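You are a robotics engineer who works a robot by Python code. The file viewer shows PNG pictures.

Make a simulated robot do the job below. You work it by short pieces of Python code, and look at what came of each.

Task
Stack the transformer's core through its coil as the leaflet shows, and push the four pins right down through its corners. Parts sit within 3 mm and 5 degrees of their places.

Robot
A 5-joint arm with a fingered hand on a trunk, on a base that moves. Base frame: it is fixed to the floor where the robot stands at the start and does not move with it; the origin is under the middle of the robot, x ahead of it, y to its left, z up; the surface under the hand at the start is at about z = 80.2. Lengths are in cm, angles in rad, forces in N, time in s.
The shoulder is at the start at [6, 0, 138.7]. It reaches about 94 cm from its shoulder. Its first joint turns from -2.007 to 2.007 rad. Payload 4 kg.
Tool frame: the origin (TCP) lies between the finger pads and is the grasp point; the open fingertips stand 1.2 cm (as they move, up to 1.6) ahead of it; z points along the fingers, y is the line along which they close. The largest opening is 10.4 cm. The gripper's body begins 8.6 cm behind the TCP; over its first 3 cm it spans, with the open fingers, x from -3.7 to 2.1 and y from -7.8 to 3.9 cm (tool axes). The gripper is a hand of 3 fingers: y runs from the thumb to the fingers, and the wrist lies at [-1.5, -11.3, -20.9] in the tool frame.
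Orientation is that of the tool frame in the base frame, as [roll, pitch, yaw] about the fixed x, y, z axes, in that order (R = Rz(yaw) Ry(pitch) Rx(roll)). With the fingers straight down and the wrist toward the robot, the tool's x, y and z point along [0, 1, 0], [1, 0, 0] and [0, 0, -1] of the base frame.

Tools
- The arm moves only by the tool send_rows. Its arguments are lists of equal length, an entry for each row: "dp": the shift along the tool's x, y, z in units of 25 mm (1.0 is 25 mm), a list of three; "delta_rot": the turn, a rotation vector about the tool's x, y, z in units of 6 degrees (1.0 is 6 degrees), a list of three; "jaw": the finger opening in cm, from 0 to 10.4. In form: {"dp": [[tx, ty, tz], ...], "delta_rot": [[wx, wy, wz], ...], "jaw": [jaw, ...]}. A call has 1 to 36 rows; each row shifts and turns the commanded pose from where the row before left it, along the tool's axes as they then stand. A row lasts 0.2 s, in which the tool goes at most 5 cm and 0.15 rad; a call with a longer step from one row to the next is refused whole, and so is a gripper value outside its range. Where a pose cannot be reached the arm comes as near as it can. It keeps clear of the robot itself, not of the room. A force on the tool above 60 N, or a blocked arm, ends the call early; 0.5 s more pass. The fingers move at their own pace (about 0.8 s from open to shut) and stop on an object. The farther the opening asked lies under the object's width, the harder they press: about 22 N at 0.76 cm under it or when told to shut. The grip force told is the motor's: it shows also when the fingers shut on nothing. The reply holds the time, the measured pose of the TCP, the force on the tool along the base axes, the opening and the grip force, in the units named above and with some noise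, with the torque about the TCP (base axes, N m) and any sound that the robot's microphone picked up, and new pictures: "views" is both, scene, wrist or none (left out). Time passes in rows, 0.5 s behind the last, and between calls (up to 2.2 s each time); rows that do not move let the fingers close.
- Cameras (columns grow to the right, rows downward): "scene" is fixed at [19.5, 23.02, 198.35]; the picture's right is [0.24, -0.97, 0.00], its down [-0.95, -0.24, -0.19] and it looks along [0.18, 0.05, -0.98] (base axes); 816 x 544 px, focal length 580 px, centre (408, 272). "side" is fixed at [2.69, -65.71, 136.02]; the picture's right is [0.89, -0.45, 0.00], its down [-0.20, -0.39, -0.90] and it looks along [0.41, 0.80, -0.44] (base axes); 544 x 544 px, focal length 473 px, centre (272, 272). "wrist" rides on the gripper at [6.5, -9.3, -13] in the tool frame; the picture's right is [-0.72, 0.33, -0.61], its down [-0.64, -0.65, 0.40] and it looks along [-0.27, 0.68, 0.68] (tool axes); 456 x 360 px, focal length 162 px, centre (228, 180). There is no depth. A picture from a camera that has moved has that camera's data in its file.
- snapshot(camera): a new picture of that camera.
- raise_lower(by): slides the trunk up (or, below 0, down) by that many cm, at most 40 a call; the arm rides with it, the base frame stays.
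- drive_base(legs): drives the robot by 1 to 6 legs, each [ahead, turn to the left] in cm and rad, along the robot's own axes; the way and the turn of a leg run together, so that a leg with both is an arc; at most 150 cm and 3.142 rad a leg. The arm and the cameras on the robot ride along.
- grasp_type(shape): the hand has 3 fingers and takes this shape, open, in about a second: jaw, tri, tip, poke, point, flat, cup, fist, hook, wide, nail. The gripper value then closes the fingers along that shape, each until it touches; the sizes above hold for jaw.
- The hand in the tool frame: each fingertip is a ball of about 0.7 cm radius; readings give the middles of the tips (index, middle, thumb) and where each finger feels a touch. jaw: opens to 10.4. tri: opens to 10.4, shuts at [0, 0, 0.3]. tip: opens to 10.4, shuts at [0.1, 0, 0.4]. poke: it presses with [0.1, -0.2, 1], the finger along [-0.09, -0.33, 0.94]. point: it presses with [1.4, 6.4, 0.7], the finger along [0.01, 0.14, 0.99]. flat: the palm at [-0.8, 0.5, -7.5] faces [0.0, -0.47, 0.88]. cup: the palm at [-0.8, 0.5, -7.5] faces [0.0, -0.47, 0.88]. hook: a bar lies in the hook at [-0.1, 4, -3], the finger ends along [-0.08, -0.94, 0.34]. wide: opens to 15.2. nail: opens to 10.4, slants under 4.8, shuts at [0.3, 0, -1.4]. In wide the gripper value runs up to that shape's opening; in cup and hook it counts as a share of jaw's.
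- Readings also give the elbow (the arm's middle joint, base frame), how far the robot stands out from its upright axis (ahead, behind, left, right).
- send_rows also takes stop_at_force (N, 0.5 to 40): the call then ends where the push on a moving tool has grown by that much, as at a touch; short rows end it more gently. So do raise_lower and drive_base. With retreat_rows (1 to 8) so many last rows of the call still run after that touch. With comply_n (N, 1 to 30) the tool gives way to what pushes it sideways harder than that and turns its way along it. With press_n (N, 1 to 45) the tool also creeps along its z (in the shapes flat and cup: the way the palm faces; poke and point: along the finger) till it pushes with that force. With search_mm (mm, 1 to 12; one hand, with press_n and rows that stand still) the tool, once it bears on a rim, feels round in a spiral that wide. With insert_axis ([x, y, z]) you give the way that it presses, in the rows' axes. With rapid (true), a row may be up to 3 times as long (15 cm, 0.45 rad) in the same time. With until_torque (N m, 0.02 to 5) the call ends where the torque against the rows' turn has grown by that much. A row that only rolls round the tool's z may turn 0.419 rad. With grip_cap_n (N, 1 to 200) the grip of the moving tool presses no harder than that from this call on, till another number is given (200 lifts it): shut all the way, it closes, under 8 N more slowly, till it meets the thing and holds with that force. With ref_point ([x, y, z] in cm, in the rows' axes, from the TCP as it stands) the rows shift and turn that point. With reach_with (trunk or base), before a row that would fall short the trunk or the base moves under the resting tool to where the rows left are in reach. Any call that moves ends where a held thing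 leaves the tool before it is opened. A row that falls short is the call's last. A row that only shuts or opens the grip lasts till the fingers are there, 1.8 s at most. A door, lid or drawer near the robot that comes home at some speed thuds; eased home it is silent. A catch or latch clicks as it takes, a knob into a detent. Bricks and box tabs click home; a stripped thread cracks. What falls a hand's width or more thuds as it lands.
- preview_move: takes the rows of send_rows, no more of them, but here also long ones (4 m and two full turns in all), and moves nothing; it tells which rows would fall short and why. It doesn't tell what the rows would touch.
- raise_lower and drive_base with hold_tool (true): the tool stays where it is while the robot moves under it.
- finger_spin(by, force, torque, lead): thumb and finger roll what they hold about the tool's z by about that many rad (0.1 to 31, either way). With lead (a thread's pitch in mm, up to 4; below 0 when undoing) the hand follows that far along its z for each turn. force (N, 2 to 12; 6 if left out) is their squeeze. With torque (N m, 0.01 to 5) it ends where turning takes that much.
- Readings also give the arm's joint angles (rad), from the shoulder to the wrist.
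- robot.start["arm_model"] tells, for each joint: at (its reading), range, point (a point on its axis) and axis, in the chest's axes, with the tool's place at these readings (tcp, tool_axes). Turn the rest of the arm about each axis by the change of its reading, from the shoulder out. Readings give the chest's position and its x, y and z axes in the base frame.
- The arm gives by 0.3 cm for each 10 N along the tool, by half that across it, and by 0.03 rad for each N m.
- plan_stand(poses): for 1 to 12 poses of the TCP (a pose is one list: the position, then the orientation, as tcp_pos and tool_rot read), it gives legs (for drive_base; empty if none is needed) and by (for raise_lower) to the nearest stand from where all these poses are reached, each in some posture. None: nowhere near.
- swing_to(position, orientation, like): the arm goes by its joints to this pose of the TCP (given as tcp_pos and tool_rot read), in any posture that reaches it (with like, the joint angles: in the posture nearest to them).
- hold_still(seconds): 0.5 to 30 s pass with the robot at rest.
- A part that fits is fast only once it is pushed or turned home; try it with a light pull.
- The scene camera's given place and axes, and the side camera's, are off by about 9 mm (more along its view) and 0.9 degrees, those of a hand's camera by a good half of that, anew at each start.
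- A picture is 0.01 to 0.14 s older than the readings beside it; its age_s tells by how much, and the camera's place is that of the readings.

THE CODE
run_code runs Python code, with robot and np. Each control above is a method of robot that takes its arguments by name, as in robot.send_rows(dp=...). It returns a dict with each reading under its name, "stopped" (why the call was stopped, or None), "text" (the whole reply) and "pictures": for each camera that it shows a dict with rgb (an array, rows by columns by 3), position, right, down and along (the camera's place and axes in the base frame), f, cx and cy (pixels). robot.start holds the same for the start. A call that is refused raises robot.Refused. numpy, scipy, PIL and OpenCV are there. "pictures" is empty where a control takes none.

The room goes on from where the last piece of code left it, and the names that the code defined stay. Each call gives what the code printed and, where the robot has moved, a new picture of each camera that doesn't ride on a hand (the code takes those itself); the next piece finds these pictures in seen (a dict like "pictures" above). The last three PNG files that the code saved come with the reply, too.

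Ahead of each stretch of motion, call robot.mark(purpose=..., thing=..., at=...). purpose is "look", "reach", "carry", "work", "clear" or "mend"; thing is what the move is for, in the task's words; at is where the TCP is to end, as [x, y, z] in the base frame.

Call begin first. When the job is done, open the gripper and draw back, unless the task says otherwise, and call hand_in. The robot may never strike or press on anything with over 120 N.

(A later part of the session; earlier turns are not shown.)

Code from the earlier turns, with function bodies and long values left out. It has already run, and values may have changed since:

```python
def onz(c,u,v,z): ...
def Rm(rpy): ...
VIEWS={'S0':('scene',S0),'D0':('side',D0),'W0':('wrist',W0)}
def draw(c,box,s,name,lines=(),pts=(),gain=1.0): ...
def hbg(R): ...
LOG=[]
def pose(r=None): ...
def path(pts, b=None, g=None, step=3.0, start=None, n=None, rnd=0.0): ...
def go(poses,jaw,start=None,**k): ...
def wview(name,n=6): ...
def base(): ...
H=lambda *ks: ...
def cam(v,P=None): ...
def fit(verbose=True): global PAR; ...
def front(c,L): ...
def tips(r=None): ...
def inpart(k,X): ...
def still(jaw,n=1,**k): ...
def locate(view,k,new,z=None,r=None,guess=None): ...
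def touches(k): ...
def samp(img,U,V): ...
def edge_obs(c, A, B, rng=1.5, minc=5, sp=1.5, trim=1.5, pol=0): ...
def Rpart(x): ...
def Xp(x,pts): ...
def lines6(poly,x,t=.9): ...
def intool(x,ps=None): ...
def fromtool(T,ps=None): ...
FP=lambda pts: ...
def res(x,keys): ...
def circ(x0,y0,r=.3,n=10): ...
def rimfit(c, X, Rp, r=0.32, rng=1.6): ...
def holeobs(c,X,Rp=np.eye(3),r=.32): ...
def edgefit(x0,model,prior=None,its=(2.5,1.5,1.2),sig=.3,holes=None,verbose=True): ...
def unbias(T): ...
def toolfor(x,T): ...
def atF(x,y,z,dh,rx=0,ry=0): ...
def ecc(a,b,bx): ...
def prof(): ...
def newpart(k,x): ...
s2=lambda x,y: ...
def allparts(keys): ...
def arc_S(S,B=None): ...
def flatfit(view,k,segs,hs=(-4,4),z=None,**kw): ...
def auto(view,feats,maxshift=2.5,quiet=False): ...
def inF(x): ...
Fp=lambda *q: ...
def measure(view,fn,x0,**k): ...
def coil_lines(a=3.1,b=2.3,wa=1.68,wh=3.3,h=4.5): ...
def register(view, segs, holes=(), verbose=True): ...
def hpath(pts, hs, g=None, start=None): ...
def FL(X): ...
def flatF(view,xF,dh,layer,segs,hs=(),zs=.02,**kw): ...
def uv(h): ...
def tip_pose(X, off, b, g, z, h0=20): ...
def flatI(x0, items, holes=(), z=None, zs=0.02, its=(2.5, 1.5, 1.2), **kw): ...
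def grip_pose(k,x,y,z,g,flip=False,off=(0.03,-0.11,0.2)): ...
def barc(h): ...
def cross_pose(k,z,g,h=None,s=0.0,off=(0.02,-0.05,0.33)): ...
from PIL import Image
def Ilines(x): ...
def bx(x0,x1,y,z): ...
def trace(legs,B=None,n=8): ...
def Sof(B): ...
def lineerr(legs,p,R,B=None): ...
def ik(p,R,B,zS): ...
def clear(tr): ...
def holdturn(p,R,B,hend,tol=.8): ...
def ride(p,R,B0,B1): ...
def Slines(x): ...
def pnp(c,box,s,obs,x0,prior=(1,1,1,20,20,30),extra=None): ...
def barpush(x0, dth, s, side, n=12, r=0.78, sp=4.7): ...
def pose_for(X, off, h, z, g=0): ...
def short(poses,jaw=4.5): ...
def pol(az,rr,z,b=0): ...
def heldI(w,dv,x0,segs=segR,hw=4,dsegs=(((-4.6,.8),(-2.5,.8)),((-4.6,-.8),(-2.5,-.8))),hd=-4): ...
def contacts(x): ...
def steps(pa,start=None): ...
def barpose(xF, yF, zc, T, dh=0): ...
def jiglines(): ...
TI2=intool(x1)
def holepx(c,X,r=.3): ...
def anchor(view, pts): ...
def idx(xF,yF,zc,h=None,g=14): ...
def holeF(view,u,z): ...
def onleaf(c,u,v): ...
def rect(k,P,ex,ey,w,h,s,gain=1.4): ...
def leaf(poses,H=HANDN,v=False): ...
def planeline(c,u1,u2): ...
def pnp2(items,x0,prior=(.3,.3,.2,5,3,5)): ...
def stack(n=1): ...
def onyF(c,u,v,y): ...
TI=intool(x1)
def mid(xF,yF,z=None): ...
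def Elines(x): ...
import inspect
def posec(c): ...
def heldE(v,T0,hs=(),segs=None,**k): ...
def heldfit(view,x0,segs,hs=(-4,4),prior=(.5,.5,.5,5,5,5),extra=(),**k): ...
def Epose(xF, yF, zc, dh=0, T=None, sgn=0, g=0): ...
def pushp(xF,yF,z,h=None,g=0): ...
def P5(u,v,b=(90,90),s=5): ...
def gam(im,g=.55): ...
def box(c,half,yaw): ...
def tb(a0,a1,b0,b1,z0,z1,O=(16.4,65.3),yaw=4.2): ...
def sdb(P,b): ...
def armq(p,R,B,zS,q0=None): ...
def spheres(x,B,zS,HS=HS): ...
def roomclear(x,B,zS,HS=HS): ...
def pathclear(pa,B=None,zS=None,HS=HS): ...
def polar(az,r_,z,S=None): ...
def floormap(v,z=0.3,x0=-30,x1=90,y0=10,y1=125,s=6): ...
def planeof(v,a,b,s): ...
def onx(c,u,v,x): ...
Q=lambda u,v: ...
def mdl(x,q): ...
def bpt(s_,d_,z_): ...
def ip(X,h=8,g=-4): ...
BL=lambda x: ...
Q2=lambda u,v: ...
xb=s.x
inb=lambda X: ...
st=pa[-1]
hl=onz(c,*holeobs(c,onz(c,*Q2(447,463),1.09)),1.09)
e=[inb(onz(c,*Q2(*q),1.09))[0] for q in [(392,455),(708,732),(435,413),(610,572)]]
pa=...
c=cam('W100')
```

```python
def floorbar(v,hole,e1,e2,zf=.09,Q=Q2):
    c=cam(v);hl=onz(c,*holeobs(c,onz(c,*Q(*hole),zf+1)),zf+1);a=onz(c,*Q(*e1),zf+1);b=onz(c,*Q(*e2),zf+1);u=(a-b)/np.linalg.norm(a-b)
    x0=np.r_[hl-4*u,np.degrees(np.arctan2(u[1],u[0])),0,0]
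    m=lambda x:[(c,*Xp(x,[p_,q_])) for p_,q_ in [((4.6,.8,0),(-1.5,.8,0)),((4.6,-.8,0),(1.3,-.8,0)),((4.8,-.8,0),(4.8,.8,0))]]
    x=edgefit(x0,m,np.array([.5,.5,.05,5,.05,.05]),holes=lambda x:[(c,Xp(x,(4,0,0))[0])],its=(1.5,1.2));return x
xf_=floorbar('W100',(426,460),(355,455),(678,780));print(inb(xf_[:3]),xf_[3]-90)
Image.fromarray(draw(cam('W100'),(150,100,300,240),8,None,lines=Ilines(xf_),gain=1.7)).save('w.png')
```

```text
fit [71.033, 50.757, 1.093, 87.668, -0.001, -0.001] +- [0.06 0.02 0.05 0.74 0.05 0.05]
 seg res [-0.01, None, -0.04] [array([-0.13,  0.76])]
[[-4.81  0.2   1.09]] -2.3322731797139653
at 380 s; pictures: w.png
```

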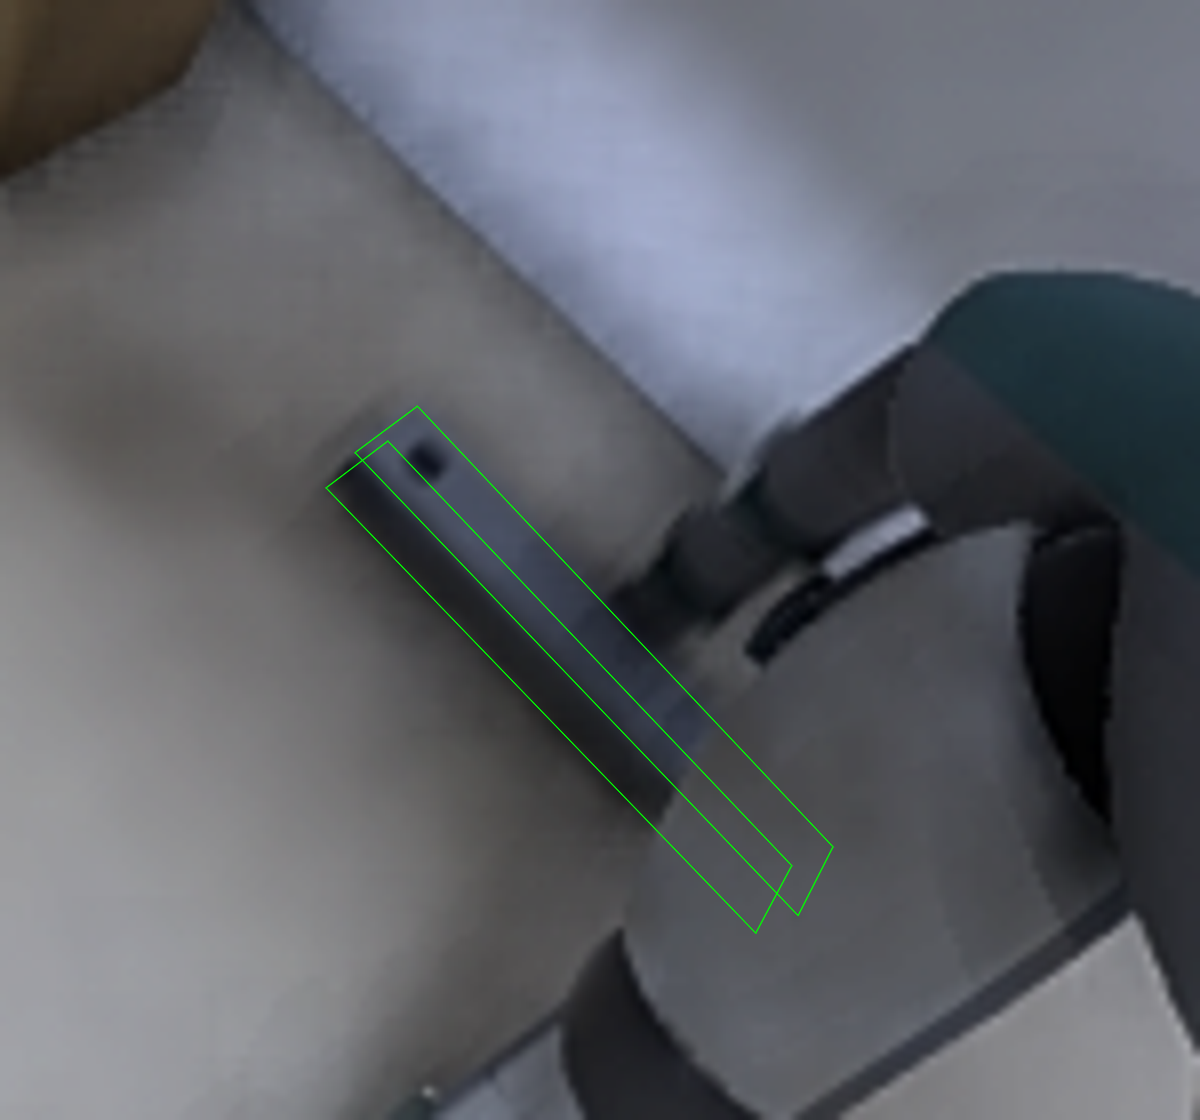

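```python
st=pa[-1]
pa=[ip(bpt(s_,d_,z_),h=h_,g=0) for s_,d_,z_,h_ in [(.35,-1.95,.85,8),(.9,-1.95,.85,8.6),(1.1,-2.4,.85,9.2),(1.1,-2.95,.85,9.8),(1.1,-3.5,.85,10.4),(1.1,-3.9,.85,11)]]
print(steps(pa))
r=go(pa,10.4,start=st,stop_at_force=5)
print(inb(tips()))
wview('W101',20);c=cam('W101')
Image.fromarray(draw(c,(150,100,300,240),8,None,pts=list(tips()),gain=1.7)).save('w.png')
```

```text
(6, np.float64(0.57), np.float64(0.013))
stop: None | t 383.9 tcp [66.27, 50.57, 1.19] hbg [10.9   0.86 -0.09] F [0.6, 0.0, 0.3] T [0.03, -0.04, -0.01] open 9.18 grip 0.1
   q [-0.257, 1.466, 0.0, 1.1, 0.0, -0.072, 0.024] base [-5.91, 35.39, -0.057] S [ 0.03 34.96 50.09] tips [[0.13, 5.92, 0.2], [-0.91, -0.45, -4.61], [0.0, -6.01, 0.06]] {'touch': [[0.14, 5.26, 0.32], None, None], "joints allow a turn about the tool's z of": [0.0, 0.0]}
   err pos [-0.01 -0.03  0.06] rot(deg) [ 0.15 -0.06 -0.1 ] con 0.0015
[[ -3.68   1.15   1.  ]
 [ -9.94  -0.47   5.79]
 [-15.56   0.06   1.12]]
at 384 s; pictures: scene, side, w.png
```

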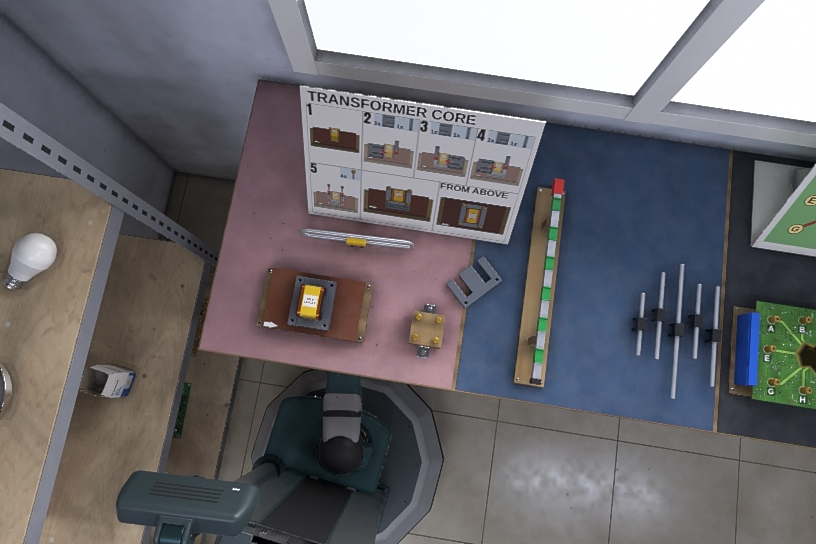

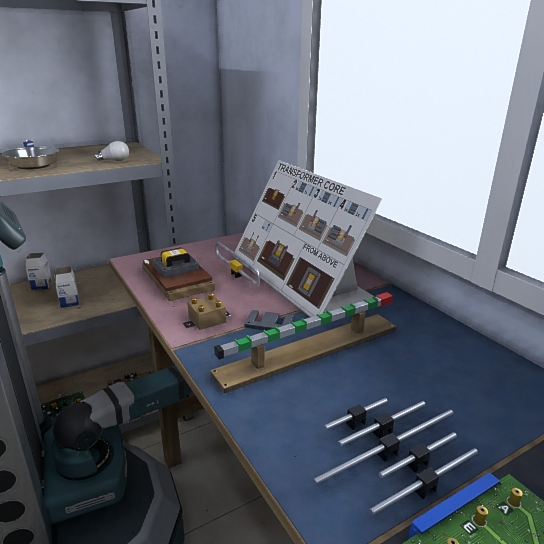

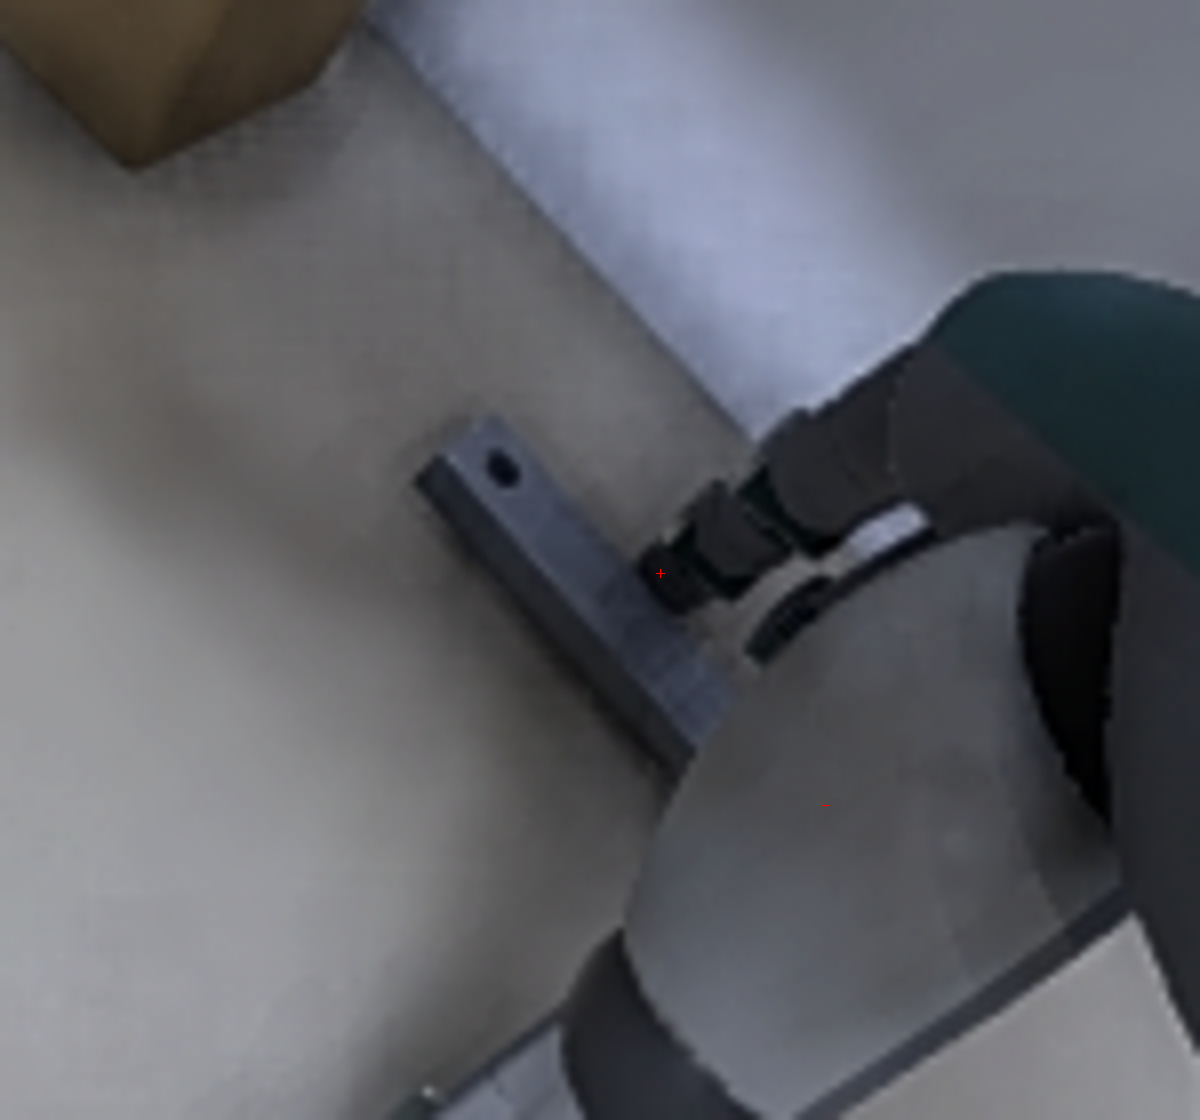

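```python
for zf in (0.09,-.15):
    xf_=floorbar('W101',(503,468),(440,455),(697,748),zf=zf);print(inb(xf_[:3]),xf_[3]-90)
Image.fromarray(draw(cam('W101'),(150,100,300,240),8,None,lines=Ilines(xf_),gain=1.7)).save('w.png')
```

```text
fit [70.63, 50.801, 1.096, 88.776, -0.002, -0.001] +- [0.06 0.02 0.05 0.57 0.05 0.05]
 seg res [-0.06, 0.12, -0.03] [array([-0.01, -0.01])]
[[-5.21  0.29  1.1 ]] -1.2239983291579506
fit [70.872, 50.809, 0.86, 88.567, -0.002, -0.001] +- [0.06 0.02 0.05 0.59 0.05 0.05]
 seg res [-0.1, 0.17, -0.15] [array([-0.02, -0.02])]
[[-4.97  0.27  0.86]] -1.4325306084636225
at 384 s; pictures: w.png
```

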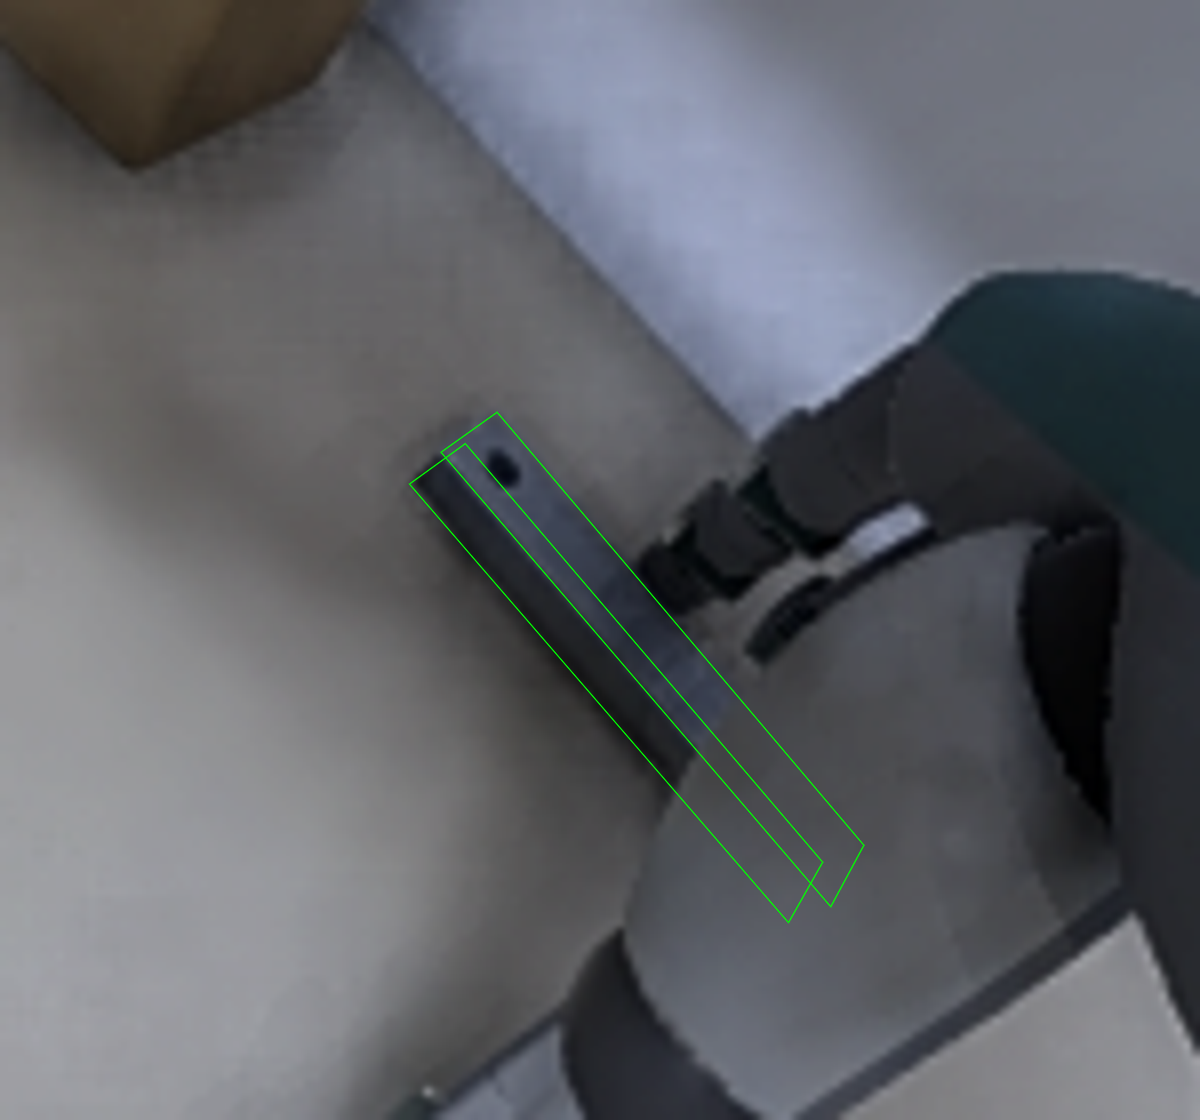

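```python
st=pa[-1]
pa=[ip(bpt(s_,d_,z_),h=h_,g=0) for s_,d_,z_,h_ in [(1.45,-3.4,.85,11.2),(2.1,-3.4,.85,11.6),(2.2,-3.9,.85,12),(2.2,-4.4,.85,12.2),(2.15,-4.9,.85,12.4),(2.1,-5.4,.85,12.6),(2.05,-5.75,.85,12.8)]]
print(steps(pa),pathclear(pa))
r=go(pa,10.4,start=st,stop_at_force=5)
print(inb(tips()))
wview('W102',20);c=cam('W102')
Image.fromarray(draw(c,(150,100,300,240),8,None,pts=list(tips()),gain=1.7)).save('w.png')
```

```text
(7, np.float64(0.63), np.float64(0.008)) ((np.float64(1.7), 'stretch', 24, np.float64(0.0)), array([-0.27,  1.44,  1.19, -0.13,  0.  ]))
stop: None | t 388.1 tcp [64.35, 51.11, 1.13] hbg [12.62  0.17 -0.15] F [0.5, 0.5, 0.2] T [0.03, -0.01, 0.02] open 9.47 grip 0.0
   q [-0.274, 1.431, 0.0, 1.192, 0.0, -0.129, 0.003] base [-5.91, 35.39, -0.057] S [ 0.03 34.96 50.09] tips [[-0.02, 5.61, 0.22], [-0.91, -0.45, -4.61], [0.0, -6.01, 0.06]] {'touch': [[0.08, 4.88, 0.23], None, None], "joints allow a turn about the tool's z of": [0.0, 0.0]}
   err pos [-0.02 -0.06  0.  ] rot(deg) [ 0.17 -0.11 -0.18] con 0.0008
[[ -5.84   1.89   0.92]
 [-11.77   0.32   5.74]
 [-17.39   0.62   1.05]]
at 388 s; pictures: scene, side, w.png
```

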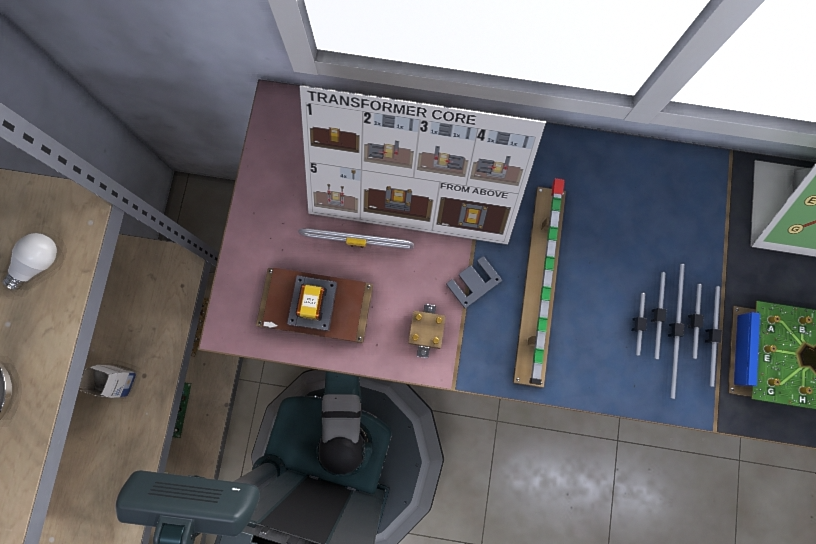

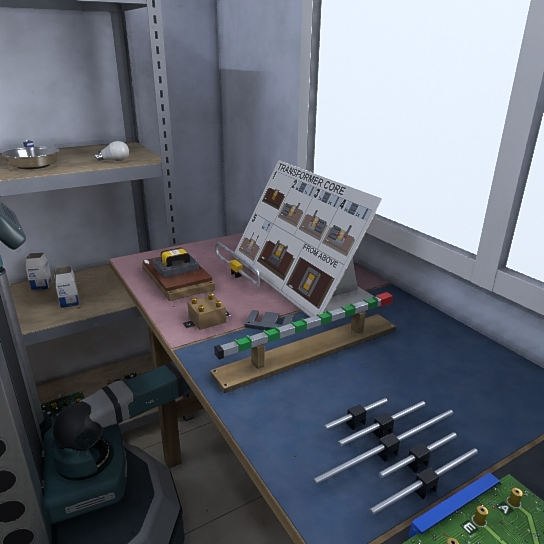

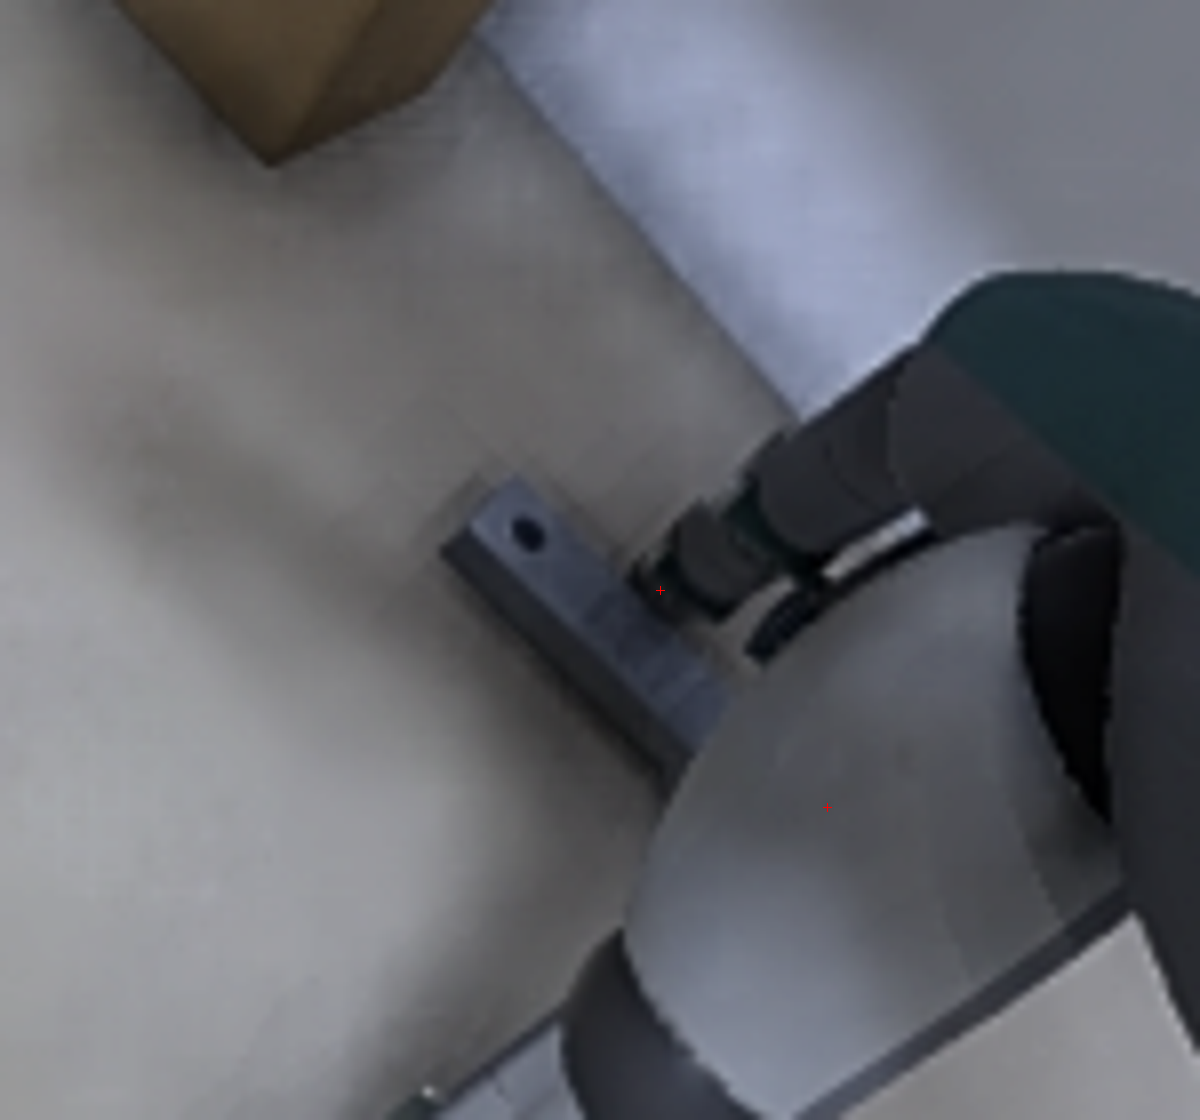

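```python
xf_=floorbar('W102',(528,534),(468,528),(695,755),zf=0.05);print(inb(xf_[:3]),xf_[3]-90)
for i,r_ in enumerate(LOG[:150]):
    if r_.get('shape')=='nail' and i>78 and r_['opening']<4.6: print(i,r_['time'],r_['tcp_pos'],hbg(Rm(r_['tool_rot'])).round(1),'F',r_['wrist_force'],'op',r_['opening'],'g',r_['grasp_force'],r_['fingertips'][0],r_['fingertips'][2],r_.get('touch'))
print(TI,TI2)
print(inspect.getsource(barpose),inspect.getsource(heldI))
```

```text
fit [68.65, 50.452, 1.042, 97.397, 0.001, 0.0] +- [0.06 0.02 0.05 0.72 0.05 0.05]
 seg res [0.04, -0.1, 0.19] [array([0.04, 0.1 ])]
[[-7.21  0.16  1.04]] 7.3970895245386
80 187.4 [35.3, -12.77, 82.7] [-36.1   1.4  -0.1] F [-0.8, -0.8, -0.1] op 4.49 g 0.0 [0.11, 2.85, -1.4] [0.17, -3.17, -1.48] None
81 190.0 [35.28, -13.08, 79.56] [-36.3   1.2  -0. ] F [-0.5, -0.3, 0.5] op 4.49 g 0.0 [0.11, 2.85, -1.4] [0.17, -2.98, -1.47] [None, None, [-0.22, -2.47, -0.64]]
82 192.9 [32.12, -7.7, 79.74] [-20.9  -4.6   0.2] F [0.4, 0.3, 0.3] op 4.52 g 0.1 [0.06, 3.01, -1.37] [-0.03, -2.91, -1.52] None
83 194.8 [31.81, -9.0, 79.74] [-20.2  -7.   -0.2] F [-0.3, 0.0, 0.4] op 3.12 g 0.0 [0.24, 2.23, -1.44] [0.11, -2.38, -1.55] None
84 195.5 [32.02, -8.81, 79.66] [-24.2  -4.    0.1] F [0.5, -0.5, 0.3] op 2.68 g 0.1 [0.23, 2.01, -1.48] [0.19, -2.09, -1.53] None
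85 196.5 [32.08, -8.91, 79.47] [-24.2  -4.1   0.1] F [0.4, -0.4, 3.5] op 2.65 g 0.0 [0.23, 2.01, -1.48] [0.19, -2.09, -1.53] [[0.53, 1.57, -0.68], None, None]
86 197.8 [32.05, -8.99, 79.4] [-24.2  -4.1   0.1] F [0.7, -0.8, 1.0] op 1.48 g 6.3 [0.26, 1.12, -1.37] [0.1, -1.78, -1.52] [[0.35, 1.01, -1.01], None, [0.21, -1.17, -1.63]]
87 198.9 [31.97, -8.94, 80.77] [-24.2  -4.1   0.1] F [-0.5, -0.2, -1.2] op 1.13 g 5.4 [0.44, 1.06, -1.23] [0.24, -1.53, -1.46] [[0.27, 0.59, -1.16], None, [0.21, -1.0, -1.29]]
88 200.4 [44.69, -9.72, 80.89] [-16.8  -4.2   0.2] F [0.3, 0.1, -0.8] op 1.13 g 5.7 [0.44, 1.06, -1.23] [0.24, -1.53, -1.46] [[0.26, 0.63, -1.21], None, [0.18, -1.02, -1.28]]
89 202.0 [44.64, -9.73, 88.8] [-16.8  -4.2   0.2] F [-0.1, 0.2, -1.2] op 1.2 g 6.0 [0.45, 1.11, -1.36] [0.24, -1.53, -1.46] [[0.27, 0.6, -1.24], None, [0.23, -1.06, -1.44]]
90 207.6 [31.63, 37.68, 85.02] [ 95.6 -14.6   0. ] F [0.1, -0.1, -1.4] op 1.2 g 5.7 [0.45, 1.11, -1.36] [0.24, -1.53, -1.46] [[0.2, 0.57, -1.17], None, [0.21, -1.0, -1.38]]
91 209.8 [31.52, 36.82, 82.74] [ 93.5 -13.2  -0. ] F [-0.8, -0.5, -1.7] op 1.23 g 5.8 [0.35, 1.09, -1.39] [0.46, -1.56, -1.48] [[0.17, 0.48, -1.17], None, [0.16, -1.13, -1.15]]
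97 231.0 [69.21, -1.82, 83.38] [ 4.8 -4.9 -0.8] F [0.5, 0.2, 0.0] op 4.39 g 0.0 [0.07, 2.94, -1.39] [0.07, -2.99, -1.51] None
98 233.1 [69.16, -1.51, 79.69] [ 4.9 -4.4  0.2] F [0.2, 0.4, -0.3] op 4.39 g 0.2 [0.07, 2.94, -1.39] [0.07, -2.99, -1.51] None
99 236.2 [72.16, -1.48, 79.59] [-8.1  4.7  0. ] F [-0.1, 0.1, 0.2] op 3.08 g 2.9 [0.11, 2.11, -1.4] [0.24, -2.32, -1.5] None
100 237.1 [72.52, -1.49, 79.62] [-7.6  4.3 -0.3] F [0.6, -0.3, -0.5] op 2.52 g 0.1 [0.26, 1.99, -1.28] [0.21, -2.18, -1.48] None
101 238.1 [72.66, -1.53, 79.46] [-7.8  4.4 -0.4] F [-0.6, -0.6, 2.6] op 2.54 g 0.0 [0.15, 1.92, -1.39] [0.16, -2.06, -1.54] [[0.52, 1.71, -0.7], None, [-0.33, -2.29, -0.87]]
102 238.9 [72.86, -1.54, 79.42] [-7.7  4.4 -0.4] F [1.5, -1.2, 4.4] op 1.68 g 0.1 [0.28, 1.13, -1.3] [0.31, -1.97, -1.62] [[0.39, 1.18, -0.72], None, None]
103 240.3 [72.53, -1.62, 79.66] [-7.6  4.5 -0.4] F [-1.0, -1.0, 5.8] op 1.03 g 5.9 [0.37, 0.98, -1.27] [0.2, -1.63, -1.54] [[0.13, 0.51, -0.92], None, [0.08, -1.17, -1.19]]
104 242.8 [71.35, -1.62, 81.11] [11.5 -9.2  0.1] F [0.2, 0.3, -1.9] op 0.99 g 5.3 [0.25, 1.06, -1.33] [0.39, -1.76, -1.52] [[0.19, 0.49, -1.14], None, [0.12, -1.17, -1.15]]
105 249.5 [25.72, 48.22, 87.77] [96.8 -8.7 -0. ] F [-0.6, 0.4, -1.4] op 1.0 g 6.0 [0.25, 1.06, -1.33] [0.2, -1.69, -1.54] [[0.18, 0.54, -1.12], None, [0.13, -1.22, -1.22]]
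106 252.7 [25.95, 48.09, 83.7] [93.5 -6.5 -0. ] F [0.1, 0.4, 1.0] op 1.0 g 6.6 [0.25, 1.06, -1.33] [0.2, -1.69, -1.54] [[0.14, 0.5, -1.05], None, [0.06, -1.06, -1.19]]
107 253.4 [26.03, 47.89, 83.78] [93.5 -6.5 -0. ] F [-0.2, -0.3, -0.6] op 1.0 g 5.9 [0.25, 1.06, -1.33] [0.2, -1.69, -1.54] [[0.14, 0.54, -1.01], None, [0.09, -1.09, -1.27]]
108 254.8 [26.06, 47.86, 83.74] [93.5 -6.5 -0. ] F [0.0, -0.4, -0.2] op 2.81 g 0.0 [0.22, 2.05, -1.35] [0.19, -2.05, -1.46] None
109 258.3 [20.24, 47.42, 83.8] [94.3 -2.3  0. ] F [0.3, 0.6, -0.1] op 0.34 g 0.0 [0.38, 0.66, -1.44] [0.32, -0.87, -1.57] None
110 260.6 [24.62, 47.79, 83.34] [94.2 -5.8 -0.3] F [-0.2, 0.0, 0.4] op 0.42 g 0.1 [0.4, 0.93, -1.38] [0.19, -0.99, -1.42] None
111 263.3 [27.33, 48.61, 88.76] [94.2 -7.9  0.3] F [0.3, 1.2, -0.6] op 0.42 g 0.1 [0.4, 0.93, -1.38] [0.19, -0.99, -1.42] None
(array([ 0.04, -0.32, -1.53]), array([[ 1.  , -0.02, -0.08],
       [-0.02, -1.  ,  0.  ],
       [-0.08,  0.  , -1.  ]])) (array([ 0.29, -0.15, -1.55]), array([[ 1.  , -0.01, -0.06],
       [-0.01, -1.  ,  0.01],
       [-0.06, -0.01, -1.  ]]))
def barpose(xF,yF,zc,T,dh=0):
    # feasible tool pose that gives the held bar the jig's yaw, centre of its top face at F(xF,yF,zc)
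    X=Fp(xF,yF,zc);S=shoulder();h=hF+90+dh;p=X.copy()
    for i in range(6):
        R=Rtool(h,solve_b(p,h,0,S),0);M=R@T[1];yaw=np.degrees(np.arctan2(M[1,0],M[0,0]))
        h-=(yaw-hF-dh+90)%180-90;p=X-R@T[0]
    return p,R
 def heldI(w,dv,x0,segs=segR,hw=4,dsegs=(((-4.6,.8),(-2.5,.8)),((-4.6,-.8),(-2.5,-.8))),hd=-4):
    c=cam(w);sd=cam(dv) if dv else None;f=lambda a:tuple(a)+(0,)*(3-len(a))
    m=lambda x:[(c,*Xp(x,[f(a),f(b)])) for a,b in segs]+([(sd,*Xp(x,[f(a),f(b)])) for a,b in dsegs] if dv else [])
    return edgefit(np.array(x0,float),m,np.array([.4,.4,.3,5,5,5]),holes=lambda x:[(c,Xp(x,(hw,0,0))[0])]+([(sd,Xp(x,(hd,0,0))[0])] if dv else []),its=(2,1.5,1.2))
at 388 s; pictures: none, as the robot has not moved
```

```python
OFFN=np.array([0.2,-.08,-1.4])
def nailp(x,zt): return pose_for(x[:3],OFFN,x[3]-90,zt+1.4)
p0,R0=pose();p1,R1=nailp(xf_,0.55);print(p1,hbg(R1))
u=np.array([np.cos(np.radians(10)),np.sin(np.radians(10)),0])
pa=path([p0+.45*u+[0,0,.3],p0+.9*u+[0,0,1.6],p1+[-1,0,2.0],p1+[0,0,1.3],p1],b=hbg(R1)[1],g=0,n=11,rnd=.5)
print(steps(pa),[q[0].round(1).tolist() for q in pa],pathclear(pa))
r=go(pa,[10.4,10.4,10.4,8,5,2.6,2.6,2.6,2.6,2.6,2.6])
wview('W103',20);c=cam('W103')
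Image.fromarray(draw(c,(150,130,300,270),8,None,lines=Ilines(xf_)[:1],pts=list(tips()),gain=1.8)).save('w.png')
```

```text
[68.75 50.33  0.54] [ 7.4   2.84 -0.  ]
(11, np.float64(0.86), np.float64(0.016)) [[64.6, 51.2, 1.3], [64.9, 51.2, 1.7], [65.1, 51.2, 2.4], [65.6, 51.1, 2.7], [66.4, 50.8, 2.6], [67.2, 50.5, 2.6], [67.9, 50.3, 2.4], [68.6, 50.3, 2.0], [68.7, 50.3, 1.4], [68.7, 50.3, 0.9], [68.7, 50.3, 0.5]] ((np.float64(1.9), 'stretch', 24, np.float64(0.0)), array([-0.24,  1.56,  0.92,  0.02,  0.08]))
stop: None | t 391.1 tcp [68.76, 50.33, 0.54] hbg [7.58 2.58 0.15] F [-0.2, -0.1, -0.6] T [0.03, 0.01, 0.0] open 2.66 grip 0.0
   q [-0.244, 1.55, 0.0, 0.923, 0.0, 0.024, 0.077] base [-5.91, 35.39, -0.057] S [ 0.03 34.96 50.09] tips [[0.19, 2.04, -1.37], [-0.91, -0.45, -4.61], [0.23, -2.16, -1.51]] {"joints allow a turn about the tool's z of": [0.0, 0.0]}
   err pos [ 0.01 -0.   -0.  ] rot(deg) [-0.28  0.11  0.18] con -0.002
at 391 s; pictures: scene, side, w.png
```

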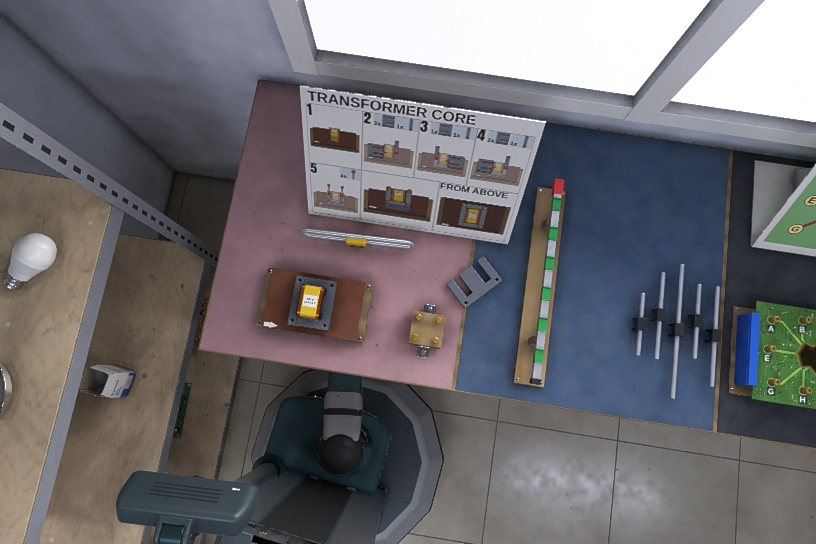

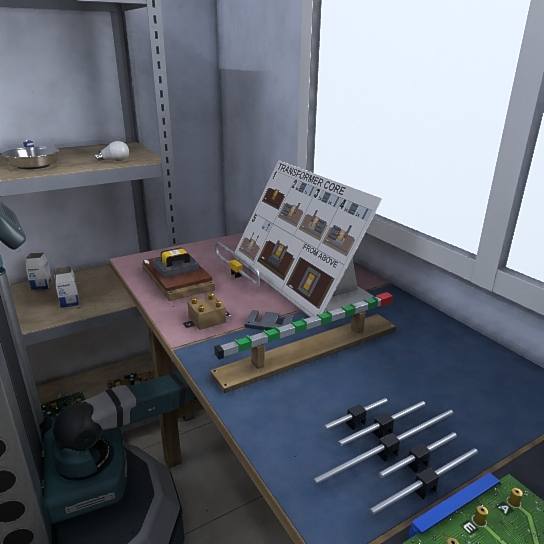

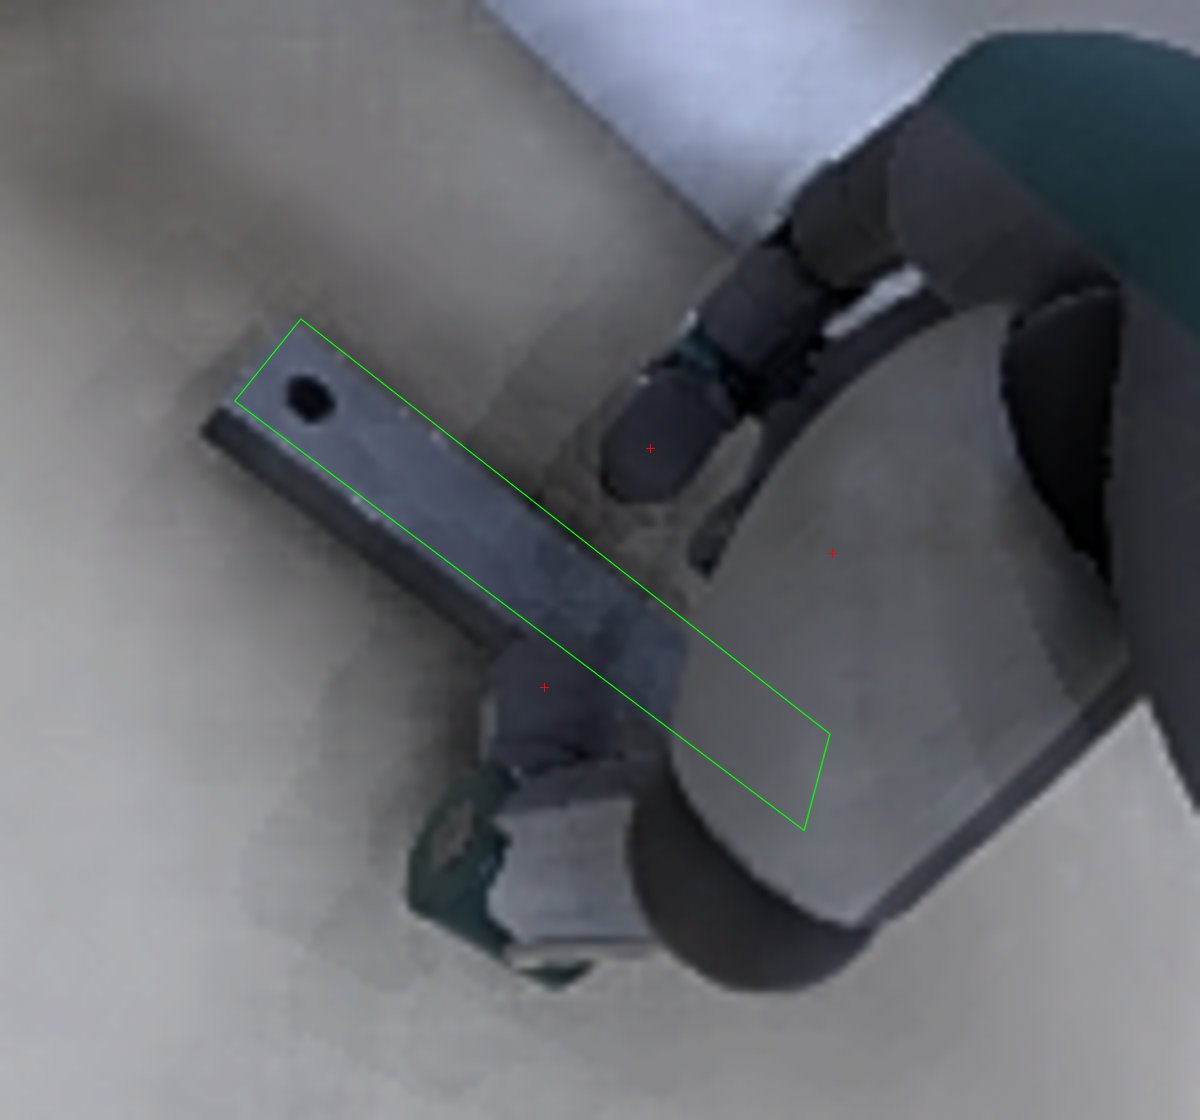

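```python
Q3=lambda u,v:np.array([150+u/8,130+v/8])
for zf in (0.05,-.1):
    c=cam('W103');hl=onz(c,*holeobs(c,onz(c,*Q3(310,399),zf+1)),zf+1)
    x0=np.r_[hl-4*np.array([np.cos(np.radians(97.4)),np.sin(np.radians(97.4)),0]),97.4,0,0]
    m=lambda x:[(c,*Xp(x,[p_,q_])) for p_,q_ in [((4.6,.8,0),(1.3,.8,0)),((4.6,.8,-1),(1.5,.8,-1)),((4.6,-.8,0),(-.5,-.8,0)),((4.8,-.8,0),(4.8,.8,0))]]
    x=edgefit(x0,m,np.array([.5,.5,.05,5,.05,.05]),holes=lambda x:[(c,Xp(x,(4,0,0))[0])],its=(1.5,1.2))
    Tn=intool(x,posec(VIEWS['W103'][1]));print(Tn[0],Tn[1][:,0])
    if zf>0: xn=x;Tn0=Tn
print(posec(VIEWS['W103'][1])[0])
Image.fromarray(draw(c,(150,130,300,270),8,None,lines=Ilines(x),pts=list(tips()),gain=1.8)).save('w.png')
```

```text
fit [68.477, 50.539, 1.041, 96.622, -0.005, 0.001] +- [0.04 0.02 0.05 0.49 0.05 0.05]
 seg res [-0.3, 0.29, -0.03, -0.22] [array([-0.06, -0.03])]
[ 0.23 -0.07 -0.37] [1.   0.02 0.05]
fit [68.58, 50.555, 0.902, 96.833, -0.005, 0.0] +- [0.04 0.02 0.05 0.55 0.05 0.05]
 seg res [-0.32, 0.22, 0.02, -0.12] [array([-0.21, -0.06])]
[ 0.23  0.04 -0.23] [1.   0.01 0.05]
[68.57 50.33  0.66]
at 391 s; pictures: w.png
```

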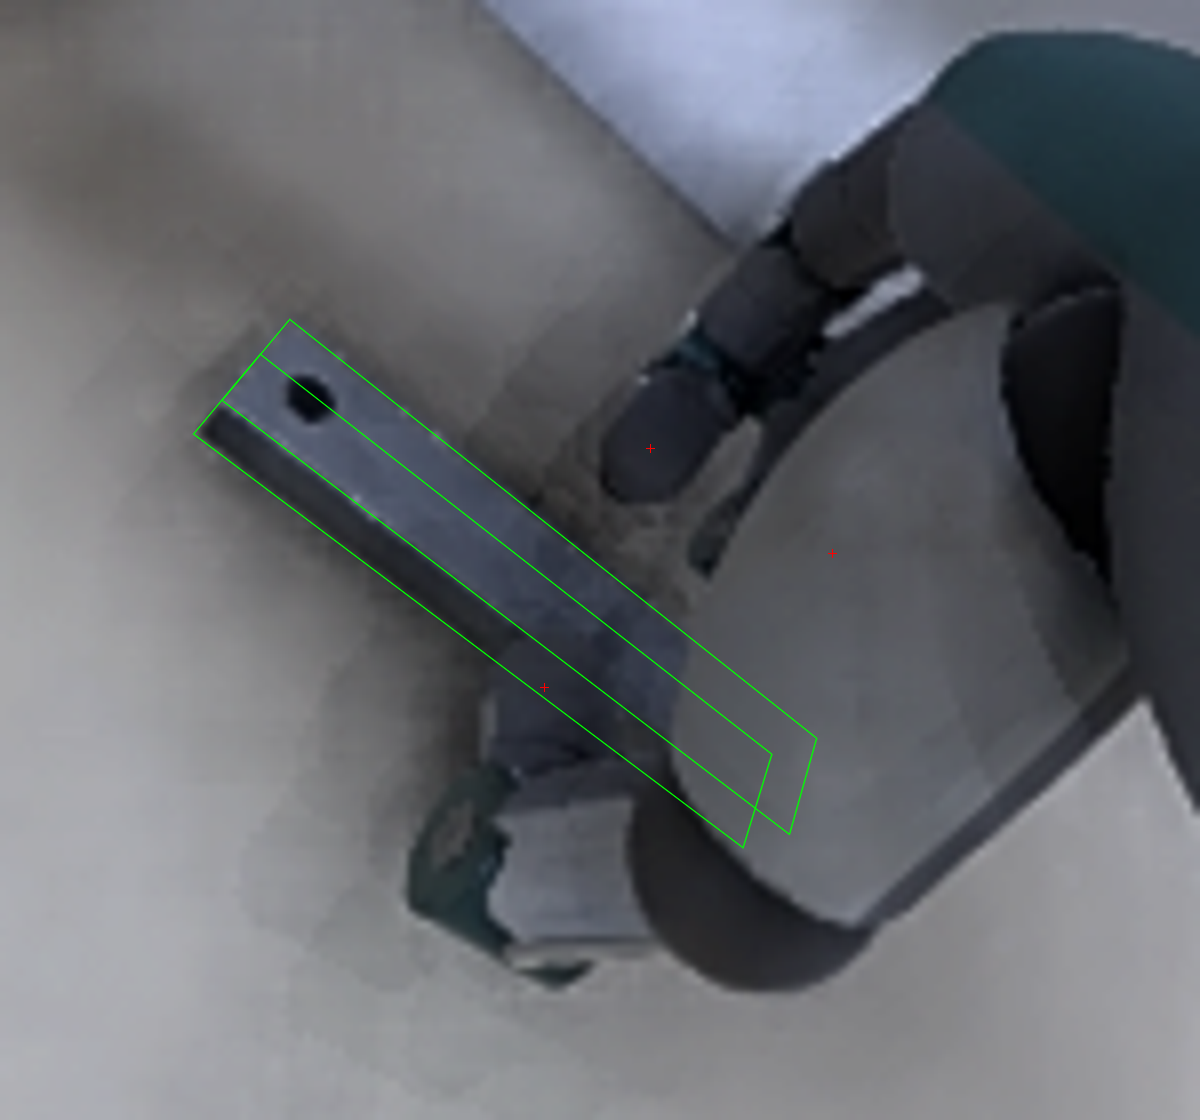

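```python
st=pa[-1];p0,R0=st
sh=R0@np.array([.06,0,0]);sh[2]=0
pa=[(p0+sh+[0,0,-z_],R0) for z_ in (.35,.7,.95,1.05)]
r=go(pa,2.6,start=st,stop_at_force=3)
r=still(2.6,3,press_n=3)
```

```text
stop: None | t 392.2 tcp [68.63, 50.33, -0.51] hbg [7.58 2.58 0.15] F [0.2, 0.7, -0.3] T [0.03, -0.03, -0.01] open 2.66 grip 0.1
   q [-0.244, 1.585, 0.0, 0.883, 0.0, 0.03, 0.077] base [-5.91, 35.39, -0.057] S [ 0.03 34.96 50.09] tips [[0.19, 2.04, -1.37], [-0.91, -0.45, -4.61], [0.23, -2.16, -1.51]] {"joints allow a turn about the tool's z of": [0.0, 0.0]}
   err pos [-0.11 -0.06 -0.  ] rot(deg) [-0.28  0.11  0.18] con -0.0023
stop: None | t 393.1 tcp [68.71, 50.46, -0.77] hbg [7.58 2.64 0.15] F [-0.2, -0.2, 1.3] T [0.02, -0.03, 0.0] open 2.68 grip 0.1
   q [-0.246, 1.595, 0.0, 0.869, 0.0, 0.031, 0.077] base [-5.91, 35.39, -0.057] S [ 0.02 34.96 50.09] tips [[0.19, 2.04, -1.37], [-0.91, -0.45, -4.61], [0.23, -2.16, -1.51]] {'mean force': [0.16, 0.11, 0.35], 'touch': [[0.5, 1.63, -0.75], None, None], "joints allow a turn about the tool's z of": [0.0, 0.0]}
at 393 s; pictures: scene, side
```

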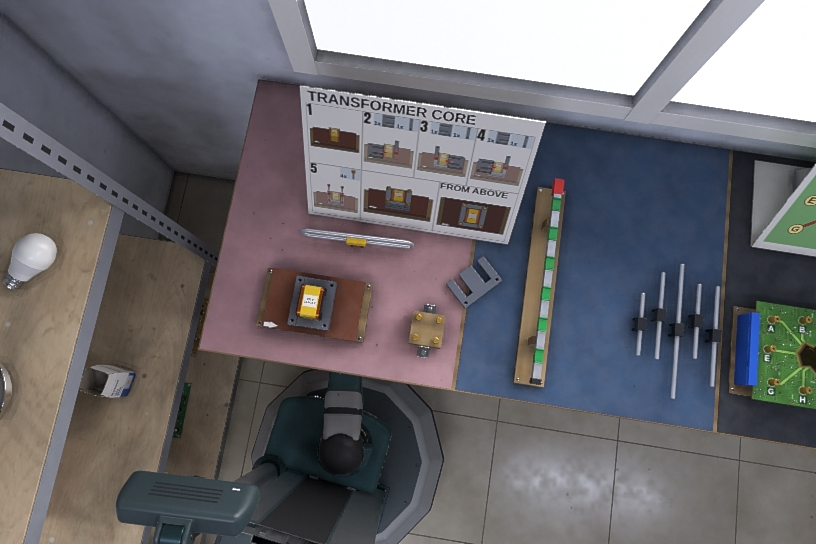

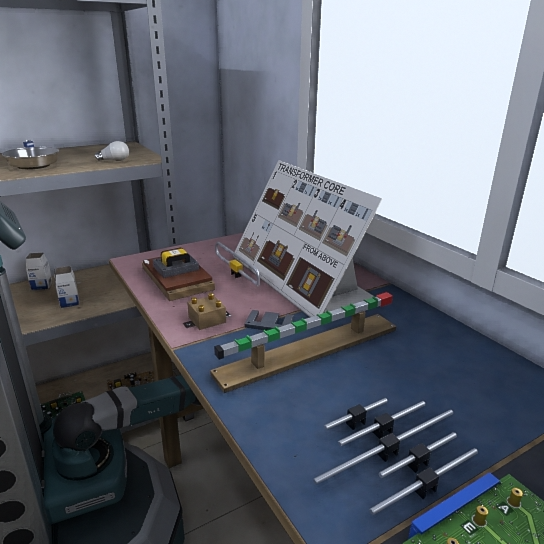

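```python
r=still(0,6,press_n=3,grip_cap_n=6.5)
wview('W104',20);c=cam('W104')
Image.fromarray(draw(c,(150,130,300,270),8,None,lines=Ilines(xn)[:1],pts=list(tips()),gain=1.8)).save('w.png')
```

```text
stop: None | t 395.2 tcp [68.64, 50.42, -0.74] hbg [ 7.63  2.64 -0.03] F [-2.1, -1.6, 4.7] T [0.02, -0.02, 0.02] open 1.16 grip 6.5
   q [-0.246, 1.595, 0.0, 0.871, 0.0, 0.03, 0.079] base [-5.92, 35.39, -0.057] S [ 0.01 34.96 50.09] tips [[0.27, 1.17, -1.36], [-0.93, -0.43, -5.64], [0.22, -1.45, -1.54]] {'mean force': [0.29, -0.37, 3.61], 'touch': [[0.03, 0.85, -1.03], None, [0.07, -0.94, -1.34]], "joints allow a turn about the tool's z of": [0.0, 0.0]}
at 395 s; pictures: scene, side, w.png
```

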